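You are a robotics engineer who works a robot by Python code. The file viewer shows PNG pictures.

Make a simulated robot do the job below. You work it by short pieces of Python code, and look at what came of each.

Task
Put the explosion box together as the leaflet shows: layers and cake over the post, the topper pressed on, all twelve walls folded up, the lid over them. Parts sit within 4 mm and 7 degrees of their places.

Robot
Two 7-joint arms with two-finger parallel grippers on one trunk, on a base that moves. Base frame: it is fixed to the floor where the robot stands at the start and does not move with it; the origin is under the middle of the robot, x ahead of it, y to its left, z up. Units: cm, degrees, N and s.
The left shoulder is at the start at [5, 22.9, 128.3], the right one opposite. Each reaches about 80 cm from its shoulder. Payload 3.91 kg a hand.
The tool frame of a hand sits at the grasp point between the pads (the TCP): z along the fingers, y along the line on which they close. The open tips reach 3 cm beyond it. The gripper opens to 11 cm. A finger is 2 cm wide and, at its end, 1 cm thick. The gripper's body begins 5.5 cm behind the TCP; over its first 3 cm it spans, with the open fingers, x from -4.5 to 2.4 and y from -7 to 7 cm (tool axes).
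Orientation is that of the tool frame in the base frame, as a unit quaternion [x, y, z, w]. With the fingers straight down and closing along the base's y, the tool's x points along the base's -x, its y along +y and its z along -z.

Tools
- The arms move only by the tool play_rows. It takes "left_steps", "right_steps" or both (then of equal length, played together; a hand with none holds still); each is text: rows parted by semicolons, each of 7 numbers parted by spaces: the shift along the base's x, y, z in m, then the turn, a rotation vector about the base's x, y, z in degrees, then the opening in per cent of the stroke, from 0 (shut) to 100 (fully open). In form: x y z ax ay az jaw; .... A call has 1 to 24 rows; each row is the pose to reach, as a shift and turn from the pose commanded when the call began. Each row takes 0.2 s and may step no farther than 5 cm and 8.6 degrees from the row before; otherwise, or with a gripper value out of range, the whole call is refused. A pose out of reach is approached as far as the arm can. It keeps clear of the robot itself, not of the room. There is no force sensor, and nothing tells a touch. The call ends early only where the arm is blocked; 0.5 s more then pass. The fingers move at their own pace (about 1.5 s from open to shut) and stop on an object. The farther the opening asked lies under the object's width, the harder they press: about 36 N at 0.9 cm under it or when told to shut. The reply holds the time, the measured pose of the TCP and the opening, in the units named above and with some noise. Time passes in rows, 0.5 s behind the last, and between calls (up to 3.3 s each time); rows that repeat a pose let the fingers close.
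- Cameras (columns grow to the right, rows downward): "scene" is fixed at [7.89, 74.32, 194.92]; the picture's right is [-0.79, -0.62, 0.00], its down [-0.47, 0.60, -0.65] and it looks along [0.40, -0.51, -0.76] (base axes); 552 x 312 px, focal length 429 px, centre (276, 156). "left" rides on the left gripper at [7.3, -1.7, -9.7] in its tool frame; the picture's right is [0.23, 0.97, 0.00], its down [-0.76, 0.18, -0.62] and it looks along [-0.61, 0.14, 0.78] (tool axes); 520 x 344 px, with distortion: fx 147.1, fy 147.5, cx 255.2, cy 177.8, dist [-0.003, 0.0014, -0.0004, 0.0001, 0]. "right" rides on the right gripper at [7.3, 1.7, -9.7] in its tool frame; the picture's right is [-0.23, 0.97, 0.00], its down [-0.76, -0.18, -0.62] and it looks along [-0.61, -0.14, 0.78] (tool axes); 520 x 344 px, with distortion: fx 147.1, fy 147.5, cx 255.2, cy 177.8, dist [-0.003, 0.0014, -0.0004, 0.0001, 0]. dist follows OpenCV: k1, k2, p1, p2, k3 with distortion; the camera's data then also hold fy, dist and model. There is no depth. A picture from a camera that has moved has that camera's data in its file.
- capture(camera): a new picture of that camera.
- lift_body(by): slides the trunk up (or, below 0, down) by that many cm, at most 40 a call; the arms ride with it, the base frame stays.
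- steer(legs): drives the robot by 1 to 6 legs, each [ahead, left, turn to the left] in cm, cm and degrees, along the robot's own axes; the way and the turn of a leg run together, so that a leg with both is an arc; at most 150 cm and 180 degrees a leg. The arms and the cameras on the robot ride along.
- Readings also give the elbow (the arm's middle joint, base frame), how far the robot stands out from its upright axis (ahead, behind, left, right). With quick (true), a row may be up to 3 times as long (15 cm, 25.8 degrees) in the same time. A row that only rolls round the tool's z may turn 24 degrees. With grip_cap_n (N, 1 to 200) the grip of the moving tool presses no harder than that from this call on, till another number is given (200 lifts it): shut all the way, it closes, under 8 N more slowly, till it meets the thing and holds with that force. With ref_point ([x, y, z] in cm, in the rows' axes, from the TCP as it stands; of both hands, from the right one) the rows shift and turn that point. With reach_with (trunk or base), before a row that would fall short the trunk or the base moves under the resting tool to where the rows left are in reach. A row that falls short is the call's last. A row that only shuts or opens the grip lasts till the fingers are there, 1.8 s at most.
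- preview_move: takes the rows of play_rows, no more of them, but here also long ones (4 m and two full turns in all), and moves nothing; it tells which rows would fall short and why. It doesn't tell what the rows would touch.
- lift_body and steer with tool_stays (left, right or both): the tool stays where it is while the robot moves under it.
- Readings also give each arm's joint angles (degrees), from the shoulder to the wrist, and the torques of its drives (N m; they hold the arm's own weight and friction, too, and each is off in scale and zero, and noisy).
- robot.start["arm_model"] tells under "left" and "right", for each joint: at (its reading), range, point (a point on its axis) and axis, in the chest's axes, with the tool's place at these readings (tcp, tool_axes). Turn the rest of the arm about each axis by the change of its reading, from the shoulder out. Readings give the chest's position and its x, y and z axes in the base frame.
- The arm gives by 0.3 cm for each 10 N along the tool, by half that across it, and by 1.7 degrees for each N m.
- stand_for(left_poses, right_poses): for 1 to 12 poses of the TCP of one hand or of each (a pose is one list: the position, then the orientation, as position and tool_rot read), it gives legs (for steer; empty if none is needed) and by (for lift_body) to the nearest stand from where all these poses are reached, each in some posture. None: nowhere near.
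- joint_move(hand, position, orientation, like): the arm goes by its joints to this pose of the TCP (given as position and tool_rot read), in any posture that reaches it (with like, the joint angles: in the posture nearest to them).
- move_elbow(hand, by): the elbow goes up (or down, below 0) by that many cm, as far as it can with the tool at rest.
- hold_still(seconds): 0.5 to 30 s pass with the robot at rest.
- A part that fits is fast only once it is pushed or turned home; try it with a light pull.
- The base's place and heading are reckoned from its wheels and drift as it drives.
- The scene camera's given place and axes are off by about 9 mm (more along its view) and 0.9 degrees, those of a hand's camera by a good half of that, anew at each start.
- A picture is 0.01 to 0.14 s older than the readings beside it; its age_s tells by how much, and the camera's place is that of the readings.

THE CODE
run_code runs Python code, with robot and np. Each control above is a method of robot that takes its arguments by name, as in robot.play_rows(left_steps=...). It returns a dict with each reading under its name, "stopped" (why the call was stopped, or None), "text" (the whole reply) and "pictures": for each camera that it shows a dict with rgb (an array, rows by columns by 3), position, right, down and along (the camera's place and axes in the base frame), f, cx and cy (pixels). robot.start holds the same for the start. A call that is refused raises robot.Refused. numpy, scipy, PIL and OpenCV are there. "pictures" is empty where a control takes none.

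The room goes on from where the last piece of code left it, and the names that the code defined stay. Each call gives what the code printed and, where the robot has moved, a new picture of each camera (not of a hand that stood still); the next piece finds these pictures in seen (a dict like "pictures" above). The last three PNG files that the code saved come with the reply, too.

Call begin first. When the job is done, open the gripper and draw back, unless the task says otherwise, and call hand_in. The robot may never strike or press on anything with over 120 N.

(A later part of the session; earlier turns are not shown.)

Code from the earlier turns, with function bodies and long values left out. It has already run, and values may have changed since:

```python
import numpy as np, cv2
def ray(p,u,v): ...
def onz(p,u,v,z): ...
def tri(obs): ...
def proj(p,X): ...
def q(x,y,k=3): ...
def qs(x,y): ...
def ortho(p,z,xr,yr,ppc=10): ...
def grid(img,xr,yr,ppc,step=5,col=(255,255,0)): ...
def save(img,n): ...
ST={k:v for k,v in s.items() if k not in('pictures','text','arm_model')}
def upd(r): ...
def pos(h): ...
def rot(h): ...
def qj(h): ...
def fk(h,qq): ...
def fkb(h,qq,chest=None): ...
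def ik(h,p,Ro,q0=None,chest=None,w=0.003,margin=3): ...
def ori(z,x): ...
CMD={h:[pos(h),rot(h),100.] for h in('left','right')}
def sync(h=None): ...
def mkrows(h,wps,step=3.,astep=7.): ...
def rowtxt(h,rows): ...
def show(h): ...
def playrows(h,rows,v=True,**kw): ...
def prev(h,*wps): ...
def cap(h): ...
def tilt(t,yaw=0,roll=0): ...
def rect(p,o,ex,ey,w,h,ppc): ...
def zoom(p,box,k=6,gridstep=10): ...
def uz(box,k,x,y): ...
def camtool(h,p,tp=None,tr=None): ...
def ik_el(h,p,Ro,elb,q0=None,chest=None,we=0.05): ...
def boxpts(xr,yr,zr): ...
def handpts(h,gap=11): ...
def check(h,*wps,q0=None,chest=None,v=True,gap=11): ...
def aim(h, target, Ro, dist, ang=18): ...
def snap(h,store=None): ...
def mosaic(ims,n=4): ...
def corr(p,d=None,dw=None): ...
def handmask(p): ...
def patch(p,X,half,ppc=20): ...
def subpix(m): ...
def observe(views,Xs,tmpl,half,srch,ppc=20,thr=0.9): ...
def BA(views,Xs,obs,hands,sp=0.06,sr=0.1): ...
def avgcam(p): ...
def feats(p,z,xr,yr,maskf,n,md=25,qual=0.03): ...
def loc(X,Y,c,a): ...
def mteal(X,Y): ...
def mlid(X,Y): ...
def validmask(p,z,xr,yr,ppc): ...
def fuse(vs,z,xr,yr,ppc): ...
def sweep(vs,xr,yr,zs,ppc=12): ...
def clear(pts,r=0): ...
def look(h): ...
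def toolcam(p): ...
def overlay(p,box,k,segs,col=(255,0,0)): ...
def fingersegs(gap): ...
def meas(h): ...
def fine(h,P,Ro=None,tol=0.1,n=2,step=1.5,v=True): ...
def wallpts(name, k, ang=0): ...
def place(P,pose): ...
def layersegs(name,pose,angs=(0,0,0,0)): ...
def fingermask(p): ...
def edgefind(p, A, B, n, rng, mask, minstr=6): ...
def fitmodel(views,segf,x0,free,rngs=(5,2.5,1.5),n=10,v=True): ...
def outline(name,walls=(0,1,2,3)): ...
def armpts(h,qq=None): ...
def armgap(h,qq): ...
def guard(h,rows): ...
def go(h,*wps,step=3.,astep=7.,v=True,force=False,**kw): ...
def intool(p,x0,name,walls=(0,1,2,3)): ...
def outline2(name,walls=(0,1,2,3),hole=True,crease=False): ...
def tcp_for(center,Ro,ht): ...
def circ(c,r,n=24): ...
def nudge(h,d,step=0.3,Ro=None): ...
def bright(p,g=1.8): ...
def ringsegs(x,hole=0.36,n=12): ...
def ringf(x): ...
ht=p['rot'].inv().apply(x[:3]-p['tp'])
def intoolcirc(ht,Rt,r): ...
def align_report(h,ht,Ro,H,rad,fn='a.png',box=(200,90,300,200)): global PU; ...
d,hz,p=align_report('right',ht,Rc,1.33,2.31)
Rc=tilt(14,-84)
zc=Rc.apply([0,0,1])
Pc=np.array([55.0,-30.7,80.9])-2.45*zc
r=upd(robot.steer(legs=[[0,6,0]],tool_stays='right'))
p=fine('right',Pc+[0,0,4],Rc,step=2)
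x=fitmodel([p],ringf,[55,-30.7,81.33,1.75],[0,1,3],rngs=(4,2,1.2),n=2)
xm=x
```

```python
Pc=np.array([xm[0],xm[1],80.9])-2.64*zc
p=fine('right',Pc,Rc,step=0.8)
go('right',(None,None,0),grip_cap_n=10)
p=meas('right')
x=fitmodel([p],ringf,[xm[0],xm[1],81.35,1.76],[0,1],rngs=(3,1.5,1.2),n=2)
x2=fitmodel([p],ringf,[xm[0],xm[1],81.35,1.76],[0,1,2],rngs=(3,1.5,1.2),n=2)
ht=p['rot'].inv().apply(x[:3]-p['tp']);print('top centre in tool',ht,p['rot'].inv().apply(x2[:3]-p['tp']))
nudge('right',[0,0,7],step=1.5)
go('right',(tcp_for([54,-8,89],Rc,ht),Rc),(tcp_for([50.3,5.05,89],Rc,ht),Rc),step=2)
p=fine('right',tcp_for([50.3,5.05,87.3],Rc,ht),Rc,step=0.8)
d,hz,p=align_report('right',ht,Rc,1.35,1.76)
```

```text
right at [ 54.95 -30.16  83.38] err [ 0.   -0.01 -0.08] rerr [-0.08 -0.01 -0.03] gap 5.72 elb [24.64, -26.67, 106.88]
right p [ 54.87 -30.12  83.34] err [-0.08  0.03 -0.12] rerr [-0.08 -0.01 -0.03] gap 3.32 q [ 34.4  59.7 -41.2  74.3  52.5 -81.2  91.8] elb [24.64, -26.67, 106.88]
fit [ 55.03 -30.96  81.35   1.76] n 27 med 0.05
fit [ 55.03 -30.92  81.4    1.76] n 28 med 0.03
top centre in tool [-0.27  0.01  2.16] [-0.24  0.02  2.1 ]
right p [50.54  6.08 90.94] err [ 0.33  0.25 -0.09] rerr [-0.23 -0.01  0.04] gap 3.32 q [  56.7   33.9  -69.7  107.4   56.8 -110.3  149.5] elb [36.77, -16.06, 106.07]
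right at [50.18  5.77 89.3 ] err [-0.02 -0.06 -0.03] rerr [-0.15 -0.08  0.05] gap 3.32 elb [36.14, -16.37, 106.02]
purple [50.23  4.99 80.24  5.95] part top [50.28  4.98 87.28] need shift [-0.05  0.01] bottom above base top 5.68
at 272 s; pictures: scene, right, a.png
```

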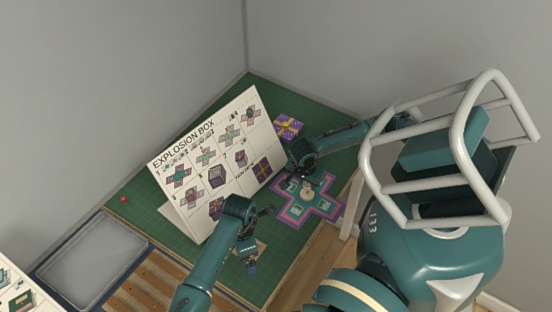

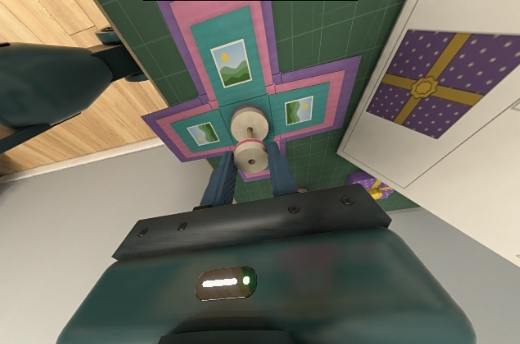

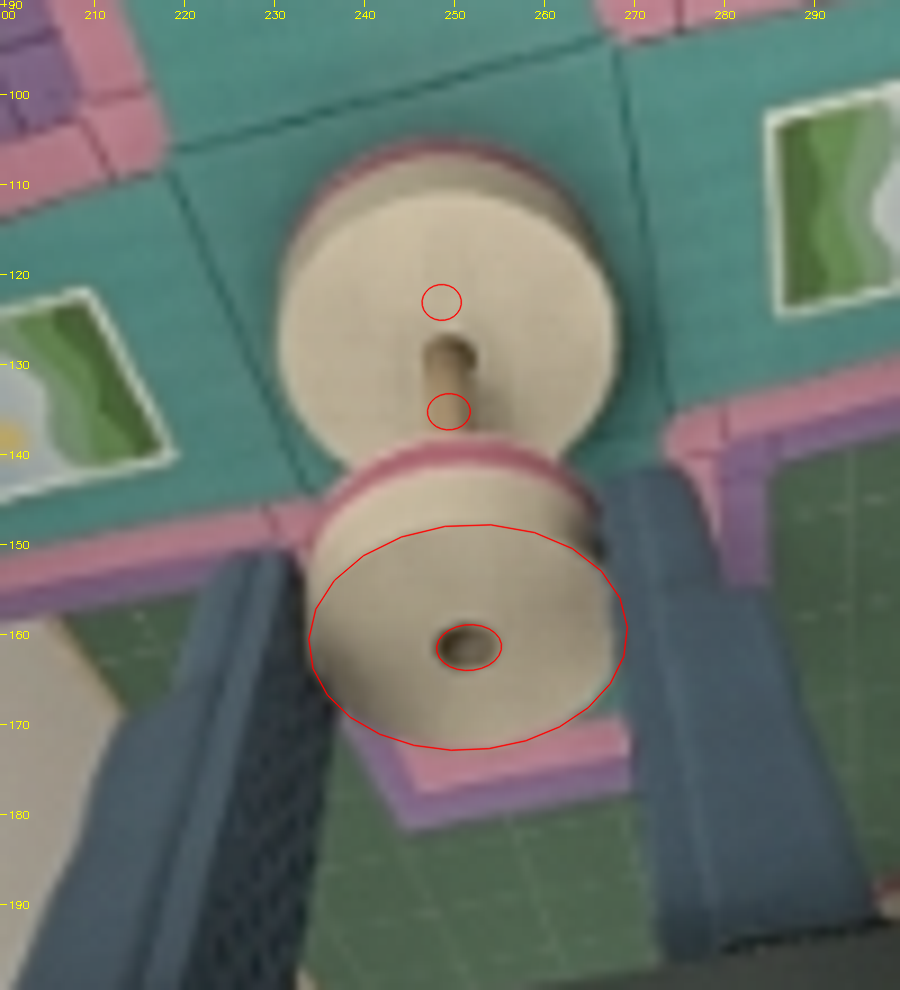

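```python
nudge('right',[d[0],d[1],-0.15]);d,hz,p=align_report('right',ht,Rc,1.35,1.76)
if np.abs(d).max()>0.06: nudge('right',[d[0]*.7,d[1]*.7,0]);d,hz,p=align_report('right',ht,Rc,1.35,1.76)
nudge('right',[0,0,-1.0],step=0.12)
d,hz,p=align_report('right',ht,Rc,1.35,1.76)
```

```text
purple [50.22  5.01 80.22  5.84] part top [50.27  4.98 87.17] need shift [-0.05  0.03] bottom above base top 5.6
purple [50.21  5.07 80.23  5.86] part top [50.24  4.99 86.14] need shift [-0.03  0.09] bottom above base top 4.56
at 275 s; pictures: scene, right, a.png
```

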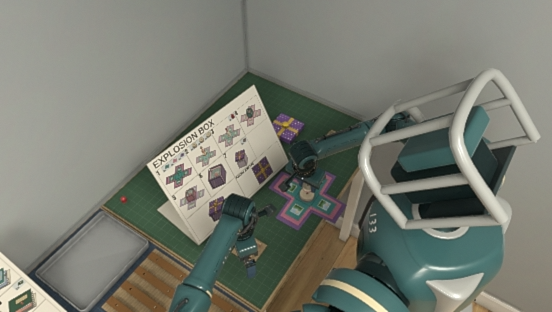

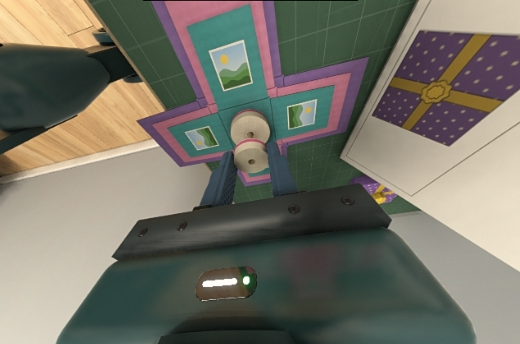

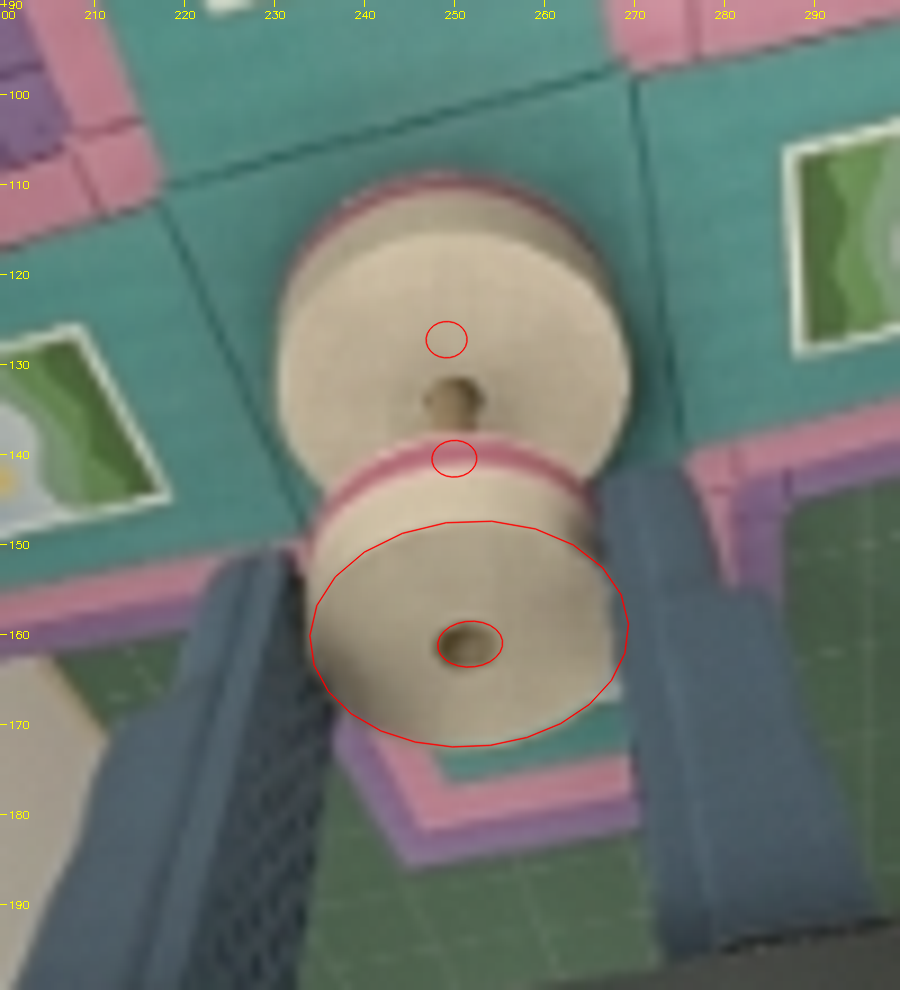

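```python
nudge('right',[d[0]*0.6,d[1]*0.6,1.78-hz],step=0.3)
d,hz,p=align_report('right',ht,Rc,1.35,1.76,fn='b.png')
go('right',(None,None,45))
nudge('right',[0,0,7],step=1.5)
p=meas('right')
x=fitmodel([p],ringf,[50.25,5.0,83.1,1.76],[0,1,2],rngs=(3,1.5,1.2),n=2)
Rc=tilt(0,-50);zc=Rc.apply([0,0,1])
Pc=np.array([59.1,-13.1,80.9])-2.55*zc
go('right',([55,-8,91],Rc,42))
p=fine('right',Pc+[0,0,4],Rc,step=2)
x=fitmodel([p],ringf,[59.1,-13.1,81.35,1.2],[0,1,3],rngs=(4,2,1.2),n=2);xm=x
save(overlay(p,(190,90,310,200),8,[circ(x[:3],x[3]),circ(x[:3],0.36),circ([x[0],x[1],80],x[3])]),'a.png')
```

```text
purple [50.29  5.09 80.19  5.9 ] part top [50.39  4.94 83.4 ] need shift [-0.1   0.15] bottom above base top 1.86
right p [50.28  5.71 85.44] err [ 0.14 -0.18  0.04] rerr [-0.07  0.    0.04] gap 4.88 q [  52.5   34.   -73.6  103.6   51.7 -103.1  148.3] elb [35.69, -16.17, 104.43]
fit [50.27  5.02 83.17  1.76] n 49 med 0.05
right p [54.87 -8.   90.86] err [-0.13  0.   -0.14] rerr [ 0.1   0.21 -0.16] gap 4.63 q [ 61.1  57.2 -70.3  98.   74.5 -87.2  89.2] elb [30.64, -25.43, 112.02]
right at [ 59.13 -13.13  87.36] err [ 0.03 -0.03 -0.09] rerr [-0.06  0.15 -0.16] gap 4.63 elb [31.59, -24.17, 110.96]
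fit [ 59.22 -13.25  81.35   1.21] n 50 med 0.07
at 283 s; pictures: scene, right, b.png, a.png
```

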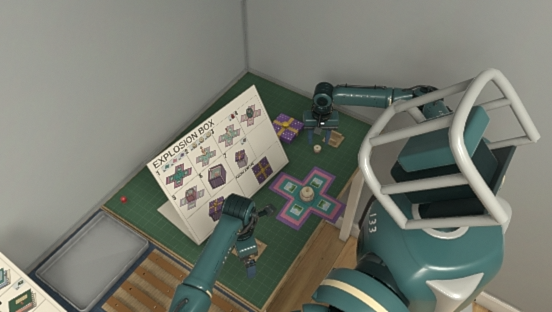

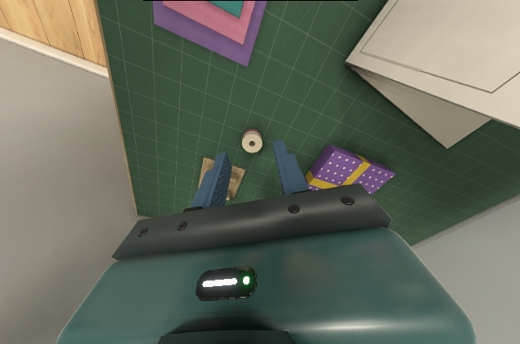

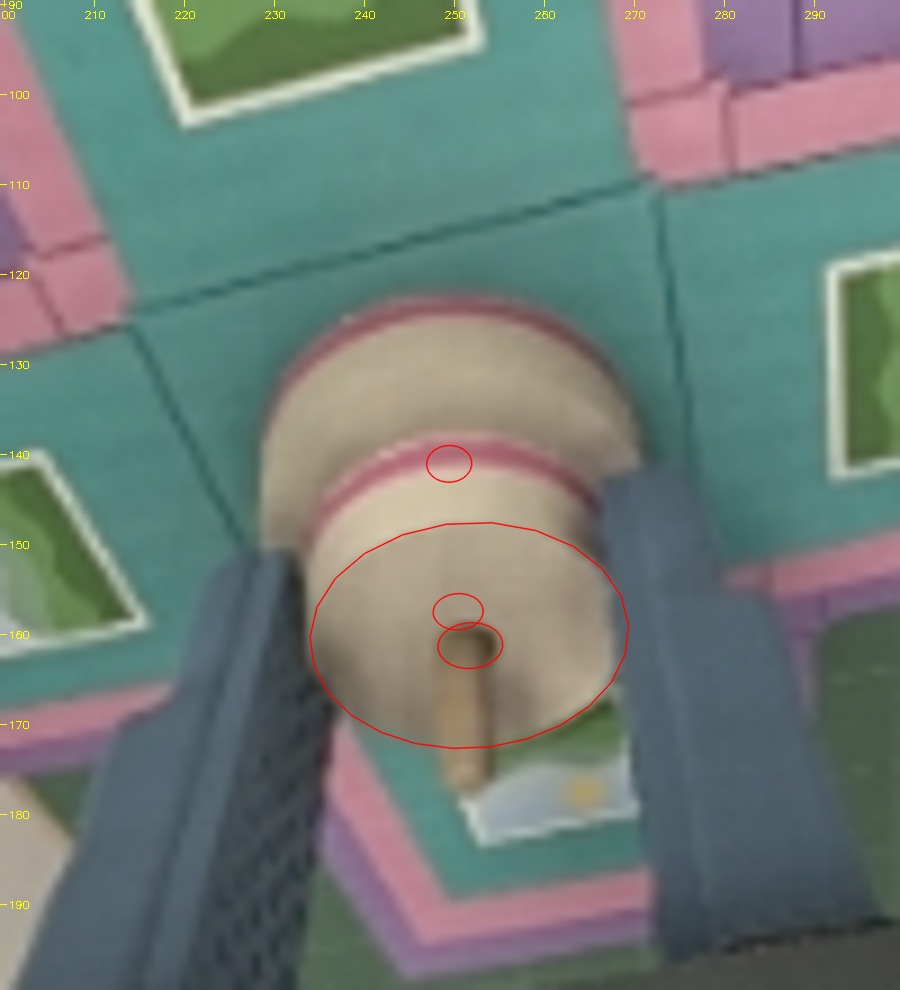

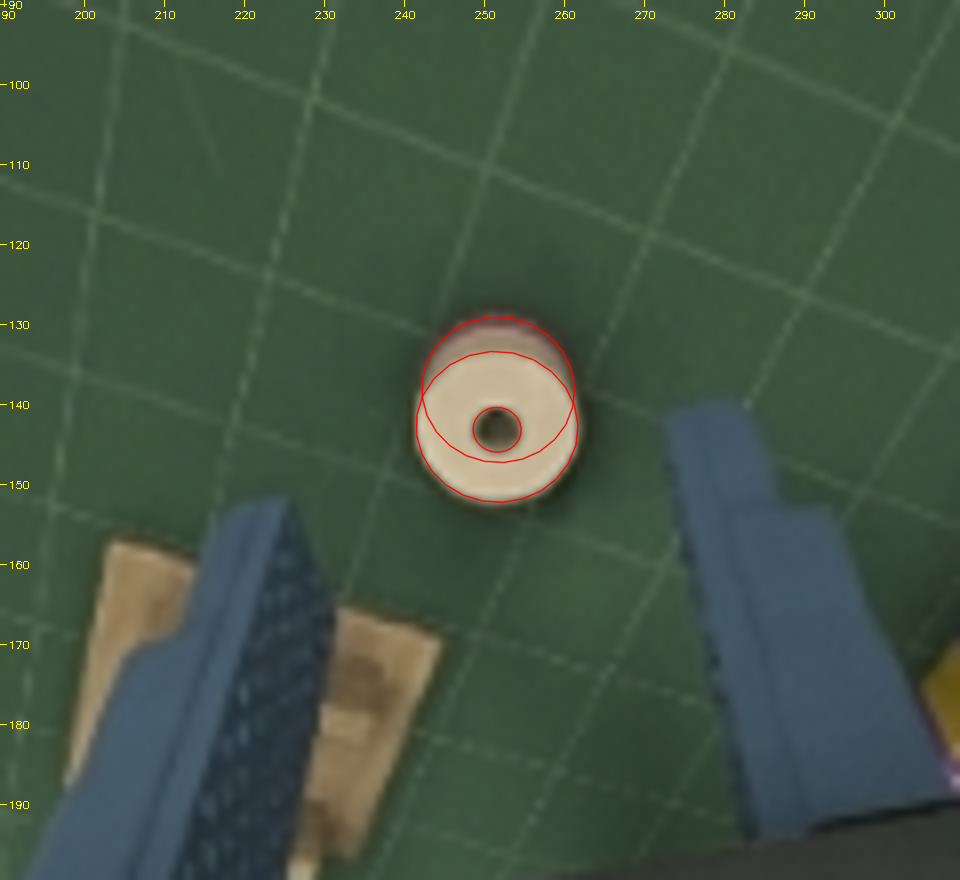

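```python
Pc=np.array([xm[0],xm[1],83.38])
p=fine('right',Pc,Rc,step=0.8)
go('right',(None,None,0),grip_cap_n=10)
p=meas('right')
x=fitmodel([p],ringf,[xm[0],xm[1],81.35,1.21],[0,1],rngs=(3,1.5,1.2),n=2)
ht=p['rot'].inv().apply(x[:3]-p['tp']);print('top centre in tool',ht)
nudge('right',[0,0,7.5],step=1.5)
Rc=tilt(0,-84)
go('right',(tcp_for([54,-6,89],Rc,ht),Rc),(tcp_for([50.25,5.03,89],Rc,ht),Rc),step=2)
p=fine('right',tcp_for([50.25,5.03,87.3],Rc,ht),Rc,step=0.8)
d,hz,p=align_report('right',ht,Rc,1.35,1.21)
```

```text
right at [ 59.25 -13.15  83.36] err [ 0.03  0.1  -0.02] rerr [ 0.05  0.1  -0.16] gap 4.63 elb [31.79, -23.58, 109.24]
right p [ 59.09 -13.17  83.35] err [-0.13  0.08 -0.03] rerr [0.15 0.06 0.05] gap 2.33 q [ 56.4  51.6 -70.8  76.9  71.9 -78.   74.2] elb [31.73, -23.39, 109.11]
fit [ 59.19 -13.3   81.35   1.21] n 21 med 0.05
top centre in tool [-0.06 -0.05  2.07]
right p [50.08  5.17 91.03] err [-0.21  0.07 -0.04] rerr [-0.09  0.08  0.08] gap 2.33 q [ 58.7  43.8 -70.7 110.4  68.1 -94.5 146.3] elb [34.48, -20.18, 108.29]
right at [50.23  5.12 89.31] err [-0.06  0.02 -0.06] rerr [ 0.09 -0.08  0.16] gap 2.33 elb [34.11, -20.37, 108.29]
purple [50.19  5.18 80.26  5.99] part top [50.19  5.06 87.24] need shift [0.   0.12] bottom above base top 5.64
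at 293 s; pictures: scene, right, a.png
```

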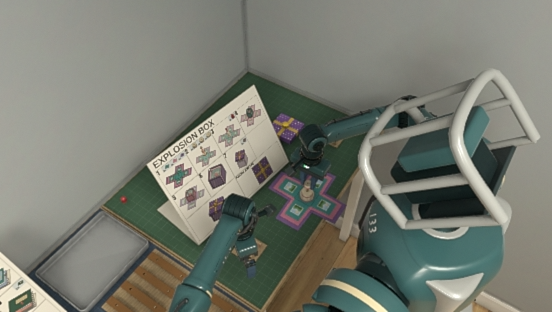

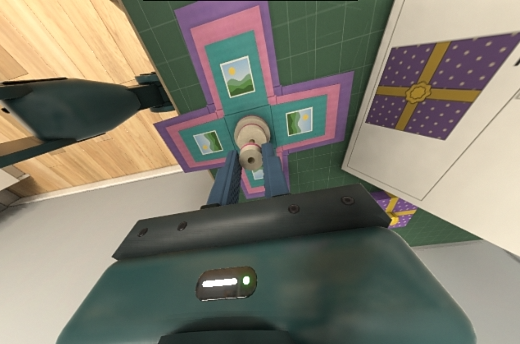

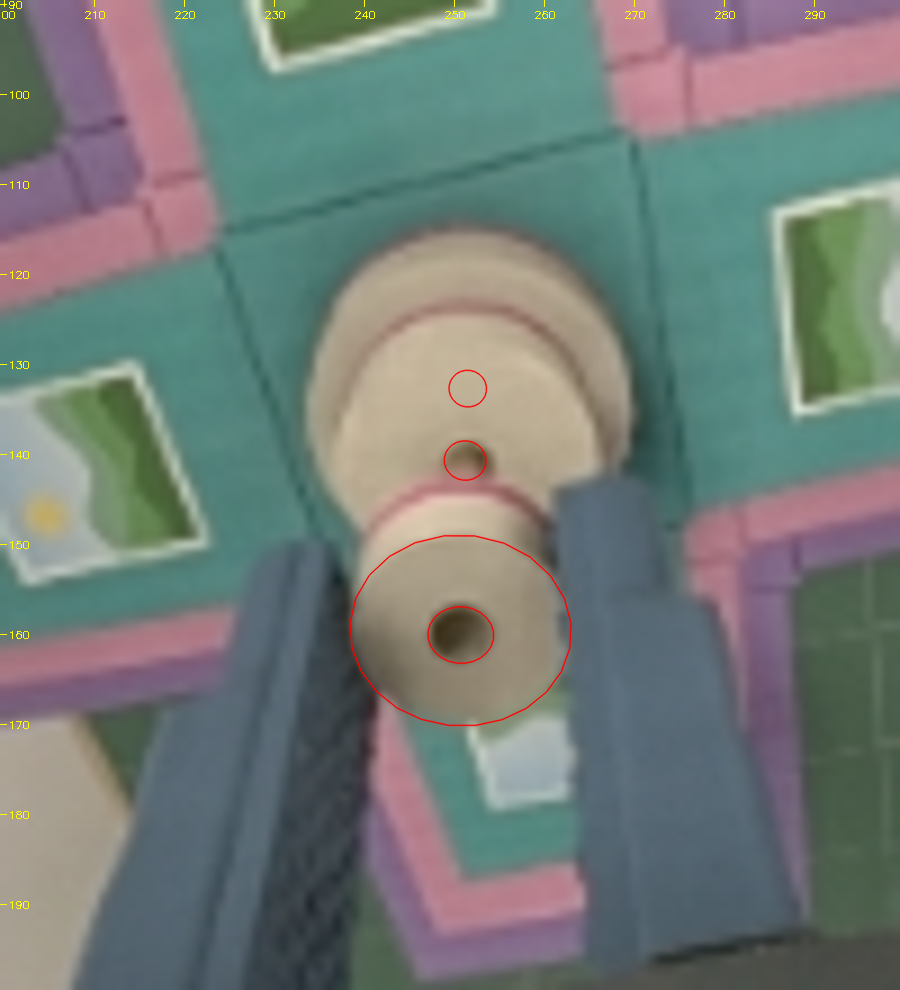

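```python
nudge('right',[d[0],d[1]*0.8,-0.1]);d,hz,p=align_report('right',ht,Rc,1.35,1.21)
if np.abs(d).max()>0.07: nudge('right',[d[0]*.7,d[1]*.7,0]);d,hz,p=align_report('right',ht,Rc,1.35,1.21)
nudge('right',[0,0,-1.1],step=0.12)
d,hz,p=align_report('right',ht,Rc,1.35,1.21)
```

```text
purple [50.27  5.09 80.27  5.95] part top [50.45  5.12 87.15] need shift [-0.18 -0.03] bottom above base top 5.53
purple [50.25  5.14 80.35  6.11] part top [50.09  5.19 87.24] need shift [ 0.16 -0.05] bottom above base top 5.55
purple [50.17  5.22 80.22  6.04] part top [50.03  5.18 86.04] need shift [0.13 0.04] bottom above base top 4.47
at 296 s; pictures: scene, right, a.png
```

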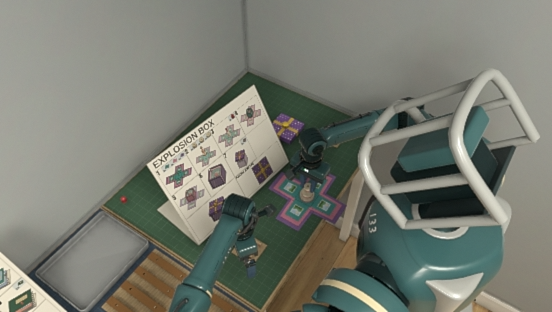

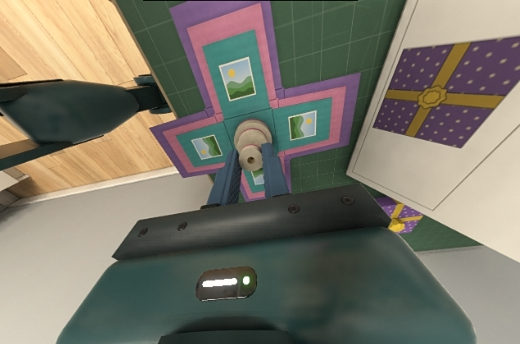

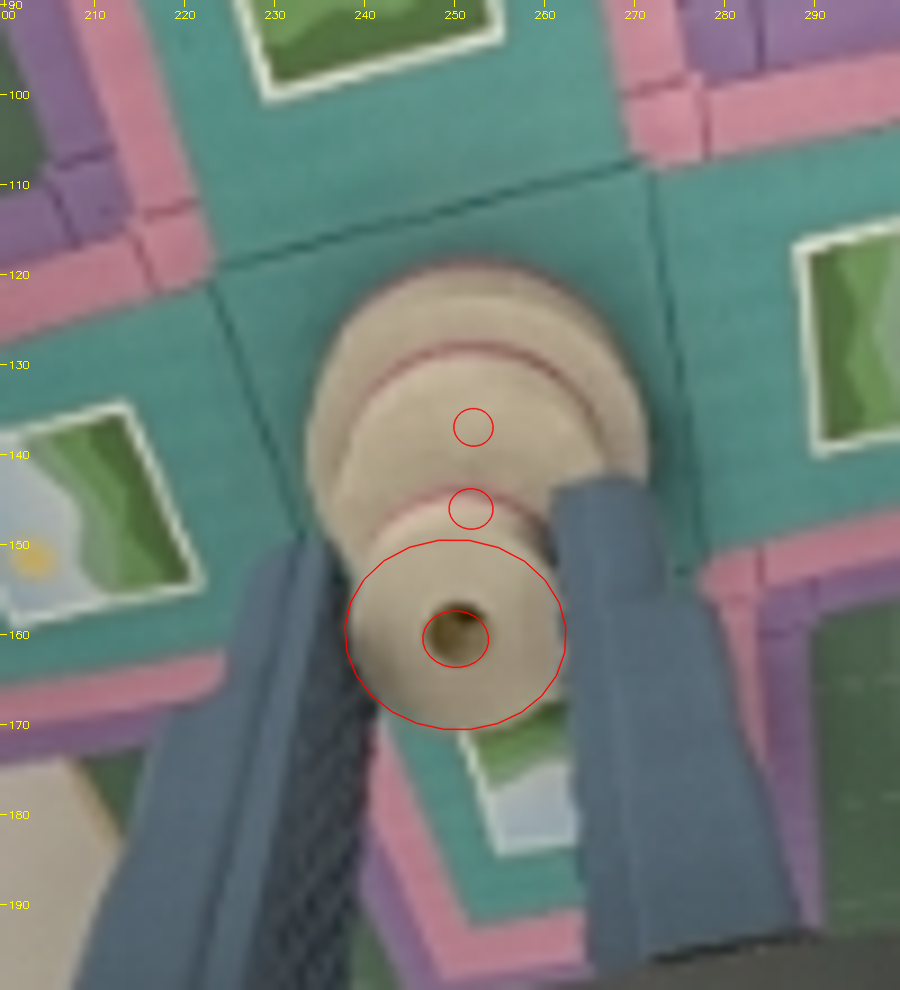

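```python
nudge('right',[0.07,0.02,-0.7],step=0.15)
d,hz,p=align_report('right',ht,Rc,1.35,1.21)
```

```text
purple [50.3   5.44 80.25  6.17] part top [50.24  5.36 85.43] need shift [0.05 0.09] bottom above base top 3.83
at 298 s; pictures: scene, right, a.png
```

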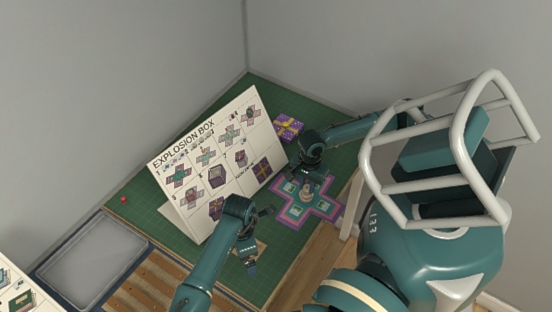

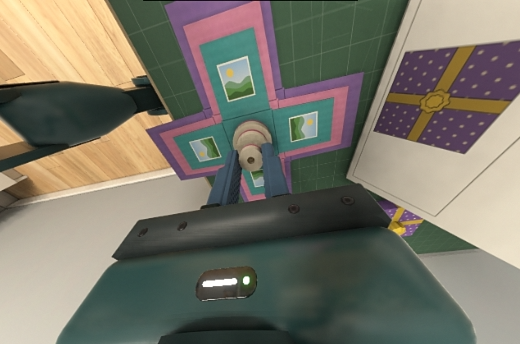

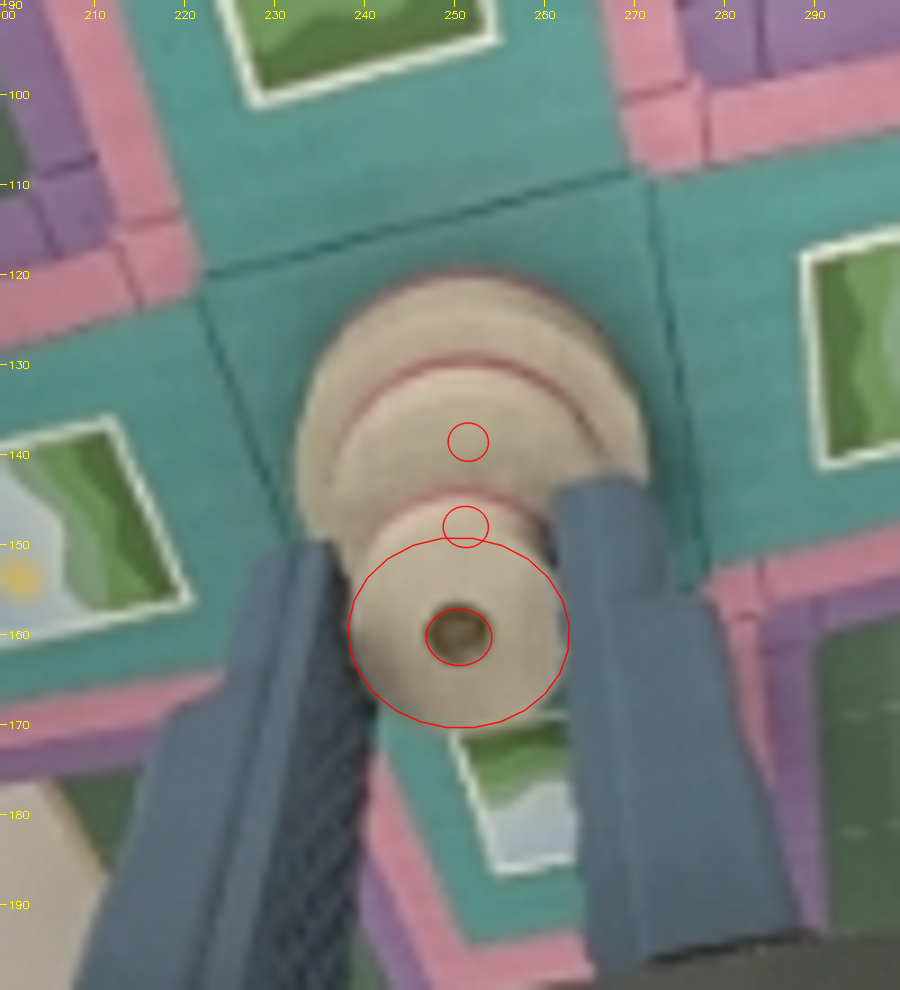

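```python
nudge('right',[0.03,0.0,-0.35],step=0.12)
go('right',(None,None,36))
nudge('right',[0,0,5],step=1.0)
p=meas('right')
PU=fitmodel([p],outline('purple'),[50.3,5.4,80.24,6.1,0,0],[0,1,2,3],rngs=(4,2,1.2))
x=fitmodel([p],ringf,[PU[0],PU[1],84.5,1.21],[0,1,2],rngs=(2,1.5,1.2),n=2)
save(zoom(p,(200,90,300,190),9),'a.png')
```

```text
right p [50.3   5.36 87.12] err [ 0.03  0.16 -0.  ] rerr [0.16 0.01 0.16] gap 3.92 q [ 56.3  42.9 -74.  107.   64.7 -89.3 145. ] elb [34.21, -20.05, 107.32]
fit [50.29  5.48 80.28  6.15  0.    0.  ] n 96 med 0.09
fit [50.29  5.43 84.66  1.21] n 42 med 0.06
at 301 s; pictures: scene, right, a.png
```

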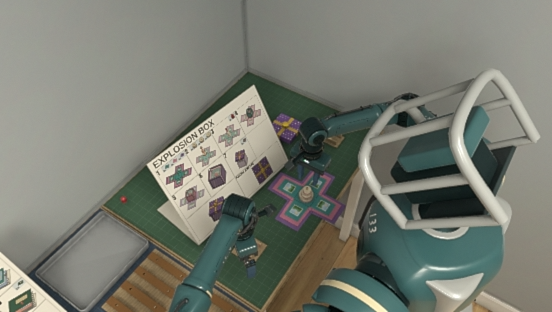

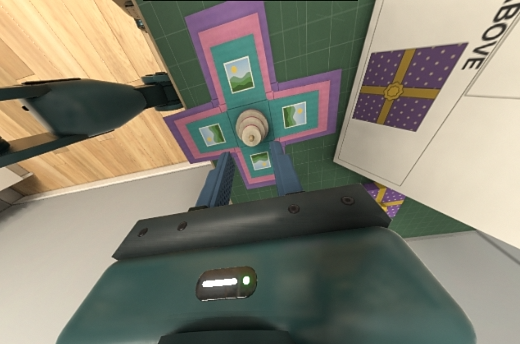

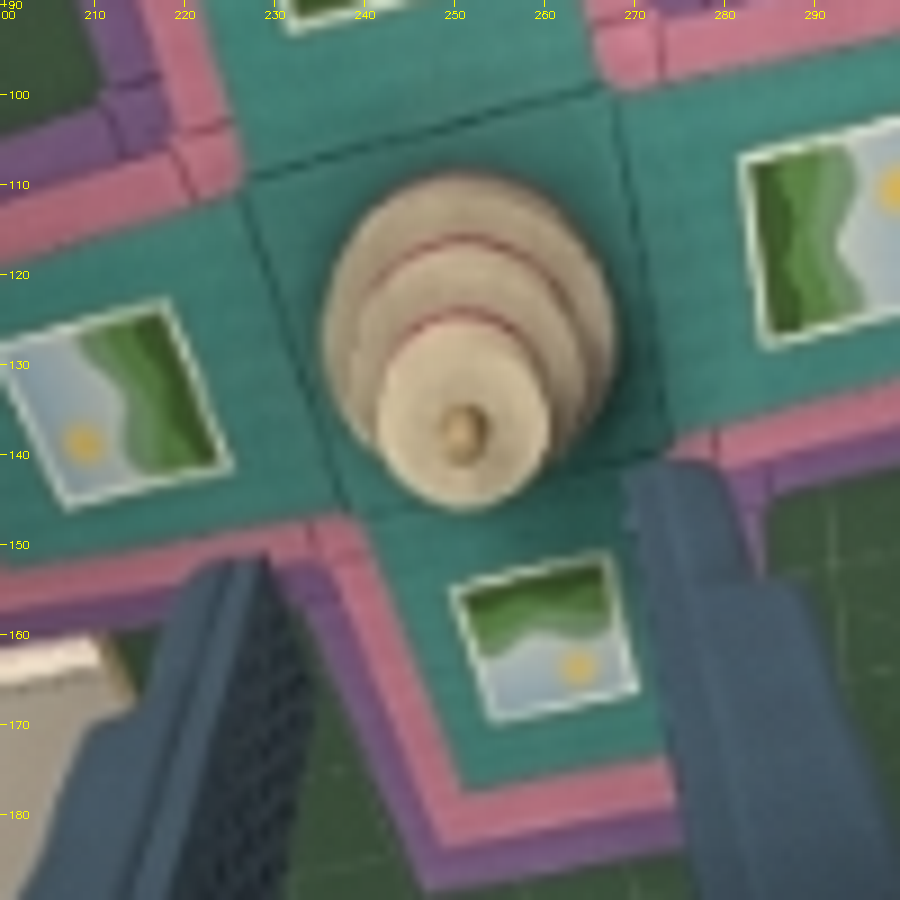

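```python
go('right',([46,-4,98],tilt(0,0),100))
go('left',([46,42,98],tilt(10,0),100))
r=upd(robot.steer(legs=[[0,13,0],[8,0,0]]));print(r['stopped'],ST['robot x, y, heading'],ST['chest position'],ST['right_elbow']);sync();show('left');show('right')
W=[([70,53,97],tilt(35,-10))]
check('left',*W);r=prev('left',*W)
```

```text
right p [46.04 -3.91 97.83] err [ 0.04  0.09 -0.17] rerr [0.11 0.11 0.  ] gap 10.98 q [ 66.1  65.  -69.  123.1  81.5 -94.7  56.5] elb [27.69, -27.93, 114.7]
left p [45.83 41.93 98.01] err [-0.17 -0.07  0.01] rerr [ 0.13  0.02 -0.22] gap 10.99 q [  82.    56.2  -88.4  129.8 -106.3   86.1 -106.7] elb [32.09, 69.85, 117.42]
stopped in leg 2: the robot was blocked (the scanner: something stands in the base's way); the commanded pose is now the measured one [10.06, 35.13, 0.6] [9.83, 35.25, 119.97] [29.34, -14.76, 114.96]
left p [46.94 55.06 98.07] err [0. 0. 0.] rerr [0. 0. 0.] gap 10.99 q [  82.    56.1  -88.4  129.7 -106.2   86.2 -106.5] elb [33.11, 83.12, 117.68]
right p [47.28  9.28 97.93] err [0. 0. 0.] rerr [0. 0. 0.] gap 10.98 q [ 66.   65.1 -69.  123.3  81.4 -94.5  56.6] elb [29.34, -14.76, 114.96]
check left hand(leaf,rwall,bwall,table) [ 5.44 80.44 24.41 13.97] arm [14.23 85.39 33.61 27.06] ikerr 0.0 q [  80.   40.  -89.   92. -124.   60. -131.] elb [ 39.  77. 116.]
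every row is in reach
at 309 s; pictures: scene, right, left
```

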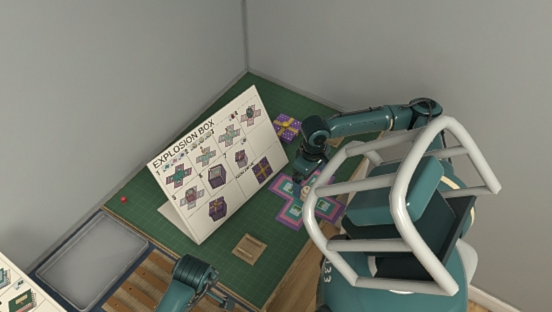

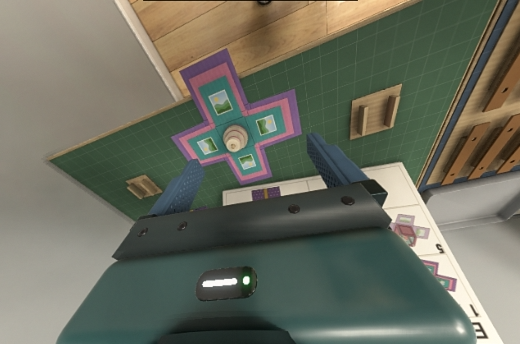

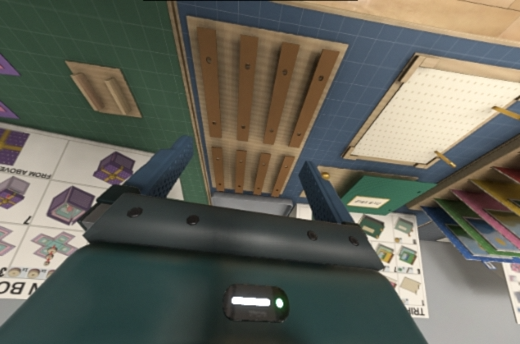

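```python
r=upd(robot.steer(legs=[[0,-5,0],[0,0,-35]]));print(r['stopped'],ST['robot x, y, heading'],ST['chest position'],ST['right_elbow']);sync();show('left');show('right')
W=[([60,48,99],tilt(15,-20)),([74,52,97],tilt(35,-15))]
check('left',*W);r=prev('left',*W)
Rk=tilt(42,-15);zk=Rk.apply([0,0,1]);Pk=np.array([94.8,43.3,81.1])-2.3*zk
check('left',*W,(Pk+[-5,1.5,5],Rk),(Pk,Rk,30));r=prev('left',*W,(Pk+[-5,1.5,5],Rk),(Pk,Rk))
```

```text
None [9.81, 30.61, -34.2] [9.86, 30.37, 120.11] [-2.85, -21.9, 114.53]
left p [51.72 25.45 98.06] err [0. 0. 0.] rerr [0. 0. 0.] gap 10.99 q [  82.    56.1  -88.4  129.7 -106.2   86.3 -106.5] elb [56.16, 56.62, 117.3]
right p [ 25.79 -12.36  97.9 ] err [0. 0. 0.] rerr [0. 0. 0.] gap 10.98 q [ 66.   65.2 -69.  123.3  81.4 -94.4  56.5] elb [-2.85, -21.9, 114.53]
check left hand(leaf,rwall,bwall,table) [ 3.96 57.81 20.07 13.97] arm [10.47 62.05 29.44 27.06] ikerr 0.0 q [  80.   99.  -95.  110. -117.   46. -138.] elb [ 42.  74. 120.]
every row is in reach
check left hand(leaf,rwall,bwall,table) [-0.45 57.81  2.85 -0.09] arm [ 1.49 62.05 12.76 11.43] ikerr 0.01 q [  63.   50.  -91.   38.  -93.   21. -166.] elb [ 55.  55. 110.]
every row is in reach
at 312 s; pictures: scene, right, left
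```

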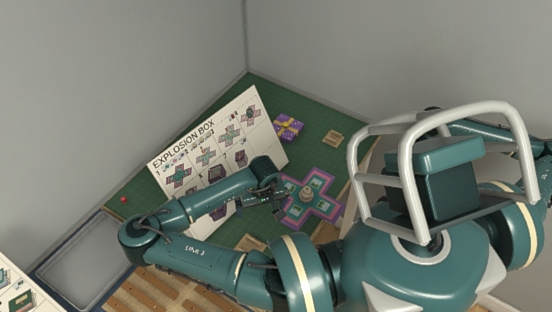

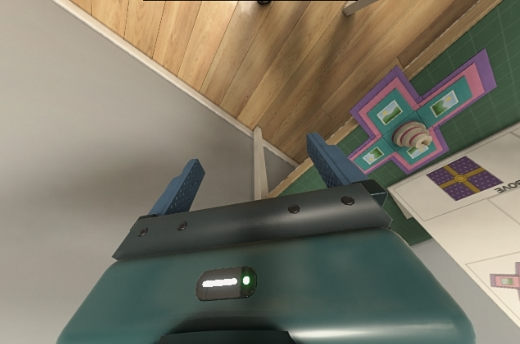

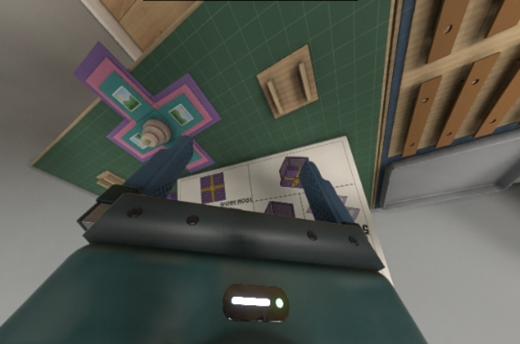

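```python
go('left',*W);VT=[meas('left')]
go('left',([86,51,91],tilt(35,-15)));VT.append(meas('left'))
xr,yr=(68,104),(30,62)
save(mosaic([grid(ortho(bright(p,1.3),80,xr,yr,20),xr,yr,20) for p in VT],2),'a.png')
```

```text
left p [73.97 52.1  96.85] err [-0.03  0.1  -0.15] rerr [-0.2   0.06 -0.  ] gap 10.99 q [  76.2   99.4  -92.1  109.8 -116.7   45.6 -137.7] elb [41.79, 73.91, 120.75]
left p [86.21 50.97 91.07] err [ 0.21 -0.03  0.07] rerr [-0.22  0.17  0.1 ] gap 10.99 q [  72.1   76.9  -93.5   73.9 -103.2   35.8 -154.2] elb [50.36, 66.65, 117.51]
at 317 s; pictures: scene, left, a.png
```

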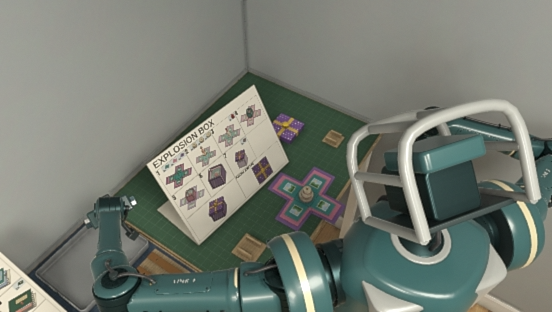

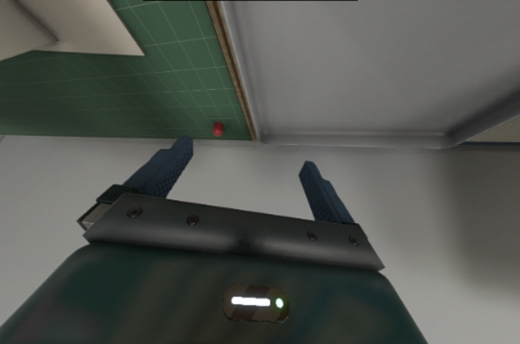

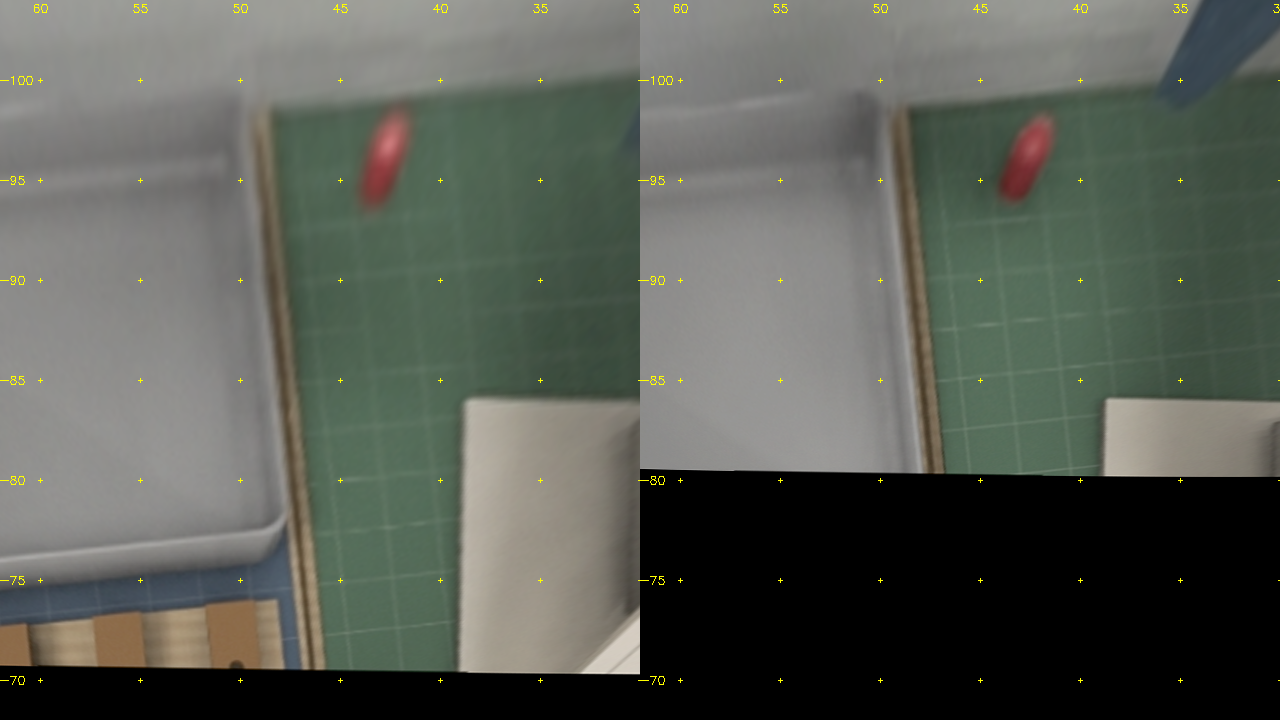

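```python
r=upd(robot.lift_body(by=-4,tool_stays='left'));print(r['stopped'],ST['chest position']);sync()
Rk=tilt(35,-12);gk=np.array([0.45,0,2.55])
Pk=np.array([94.5,43.3,81.0])-Rk.apply(gk)
check('left',(Pk+[-3,1.5,4],Rk,35),(Pk,Rk));r=prev('left',(Pk+[-3,1.5,4],Rk),(Pk,Rk))
go('left',(None,None,35))
go('left',(Pk+[-2.5,1.5,4],Rk),step=1.5,force=True)
p=meas('left');VT.append(p)
def topsegs(c,r=0.75,H=2.0): return [circ([c[0],c[1],c[2]],r),circ([c[0],c[1],c[2]+H-r],r),[[c[0],c[1],c[2]],[c[0],c[1],c[2]+H]]]
save(overlay(bright(p),(215,110,285,170),14,topsegs([94.5,43.3,80])),'a.png')
```

```text
None [9.78, 30.33, 116.39]
check left hand(leaf,rwall,bwall,table) [-0.79 69.32  2.95  0.32] arm [ 0.29 73.98 11.14 13.41] ikerr 0.0 q [  70.   51.  -90.   40.  -95.   36. -164.] elb [ 56.  55. 109.]
every row is in reach
left p [86.15 51.05 91.03] err [ 0.13 -0.06 -0.08] rerr [0. 0. 0.] gap 3.82 q [  77.3   79.3  -92.8   76.8 -103.    41.6 -155.4] elb [50.11, 67.3, 114.56]
left p [91.12 44.79 87.41] err [ 0.19 -0.24  0.06] rerr [ 0.08 -0.02 -0.49] gap 3.82 q [  74.3   62.   -92.4   58.1 -103.5   39.7 -153.1] elb [54.65, 59.73, 111.87]
at 323 s; pictures: scene, right, left, a.png
```

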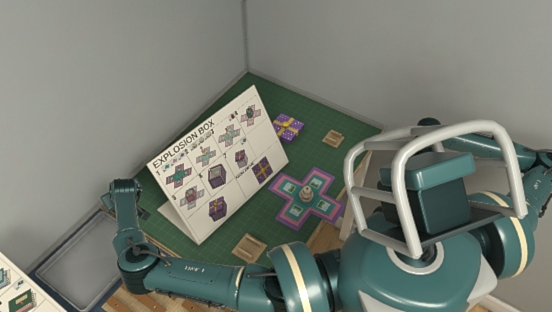

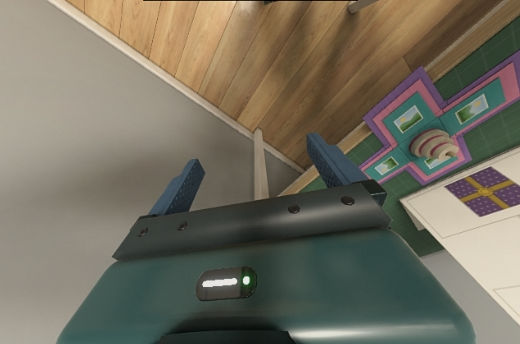

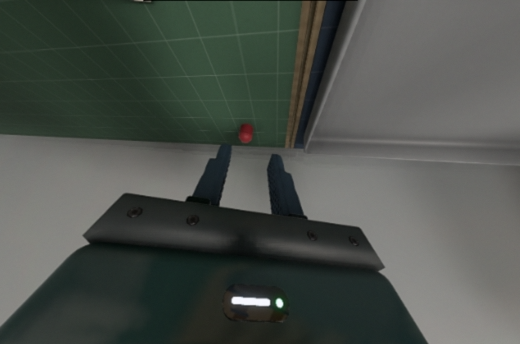

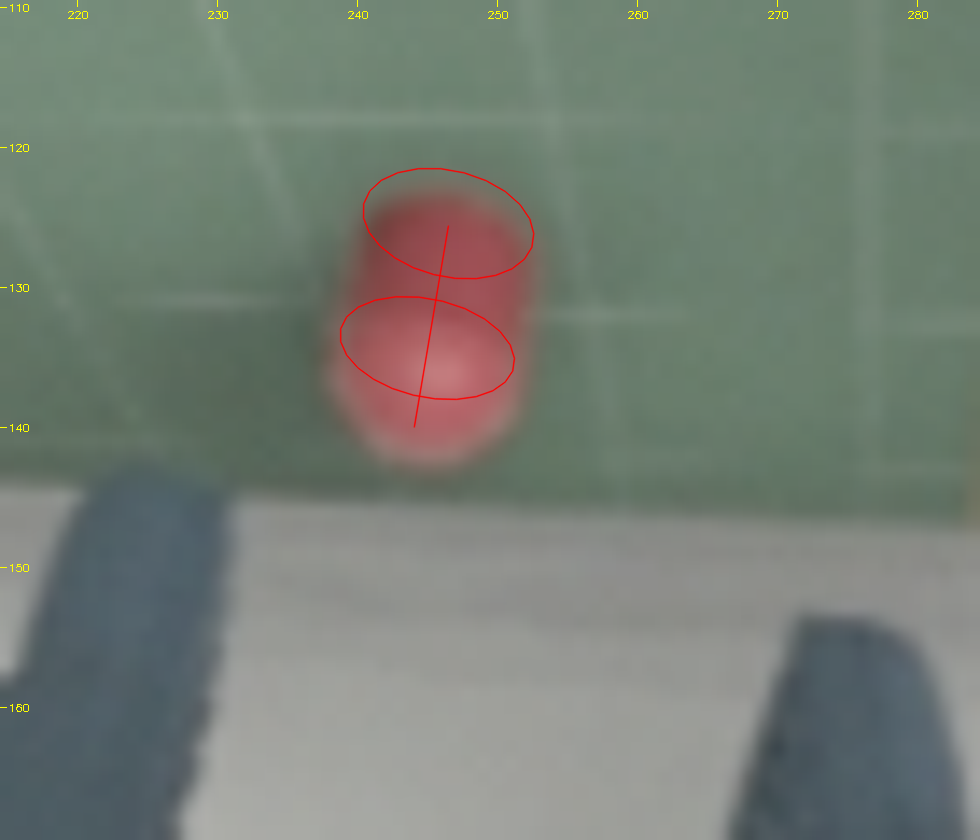

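```python
Pk=np.array([94.85,43.22,81.0])-Rk.apply(gk)
go('left',(Pk+[-0.6,0.1,1.2],Rk),step=1.0,force=True)
p=meas('left');e=p['tp']-CMD['left'][0];print(e)
go('left',(Pk-e*0.7,Rk),step=0.5,force=True)
p=meas('left');print(p['tp']-Pk)
save(overlay(bright(p),(215,125,285,185),14,topsegs([94.85,43.22,80],0.8)),'a.png')
go('left',(None,None,0),grip_cap_n=10,force=True)
pk0=meas('left')
go('left',(CMD['left'][0]+[-0.5,0.1,2],None),step=0.5,force=True)
p=meas('left')
save(zoom(bright(p),(215,125,285,185),14),'b.png')
```

```text
left p [93.34 43.48 84.54] err [ 0.16 -0.07 -0.01] rerr [ 0.08 -0.02 -0.49] gap 3.82 q [  71.1   53.1  -90.6   43.6  -97.4   37.  -161.7] elb [55.76, 55.23, 109.97]
[ 0.12 -0.09 -0.03]
left p [93.89 43.47 83.3 ] err [ 0.19 -0.04 -0.07] rerr [ 0.26 -0.15 -0.31] gap 3.82 q [  69.4   50.6  -89.4   38.4  -94.8   35.9 -165.8] elb [56.12, 54.28, 109.09]
[0.06 0.13 0.01]
left p [93.89 43.46 83.31] err [ 0.19 -0.05 -0.06] rerr [ 0.26 -0.15  0.05] gap 1.56 q [  69.5   50.5  -89.6   38.6  -95.3   35.9 -164.8] elb [56.12, 54.28, 109.09]
left p [93.35 43.7  85.34] err [ 0.15  0.09 -0.03] rerr [ 0.26 -0.15  0.05] gap 1.55 q [  72.    54.2  -90.8   45.2  -98.6   37.9 -160.2] elb [55.65, 55.8, 110.27]
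at 329 s; pictures: scene, left, a.png, b.png
```

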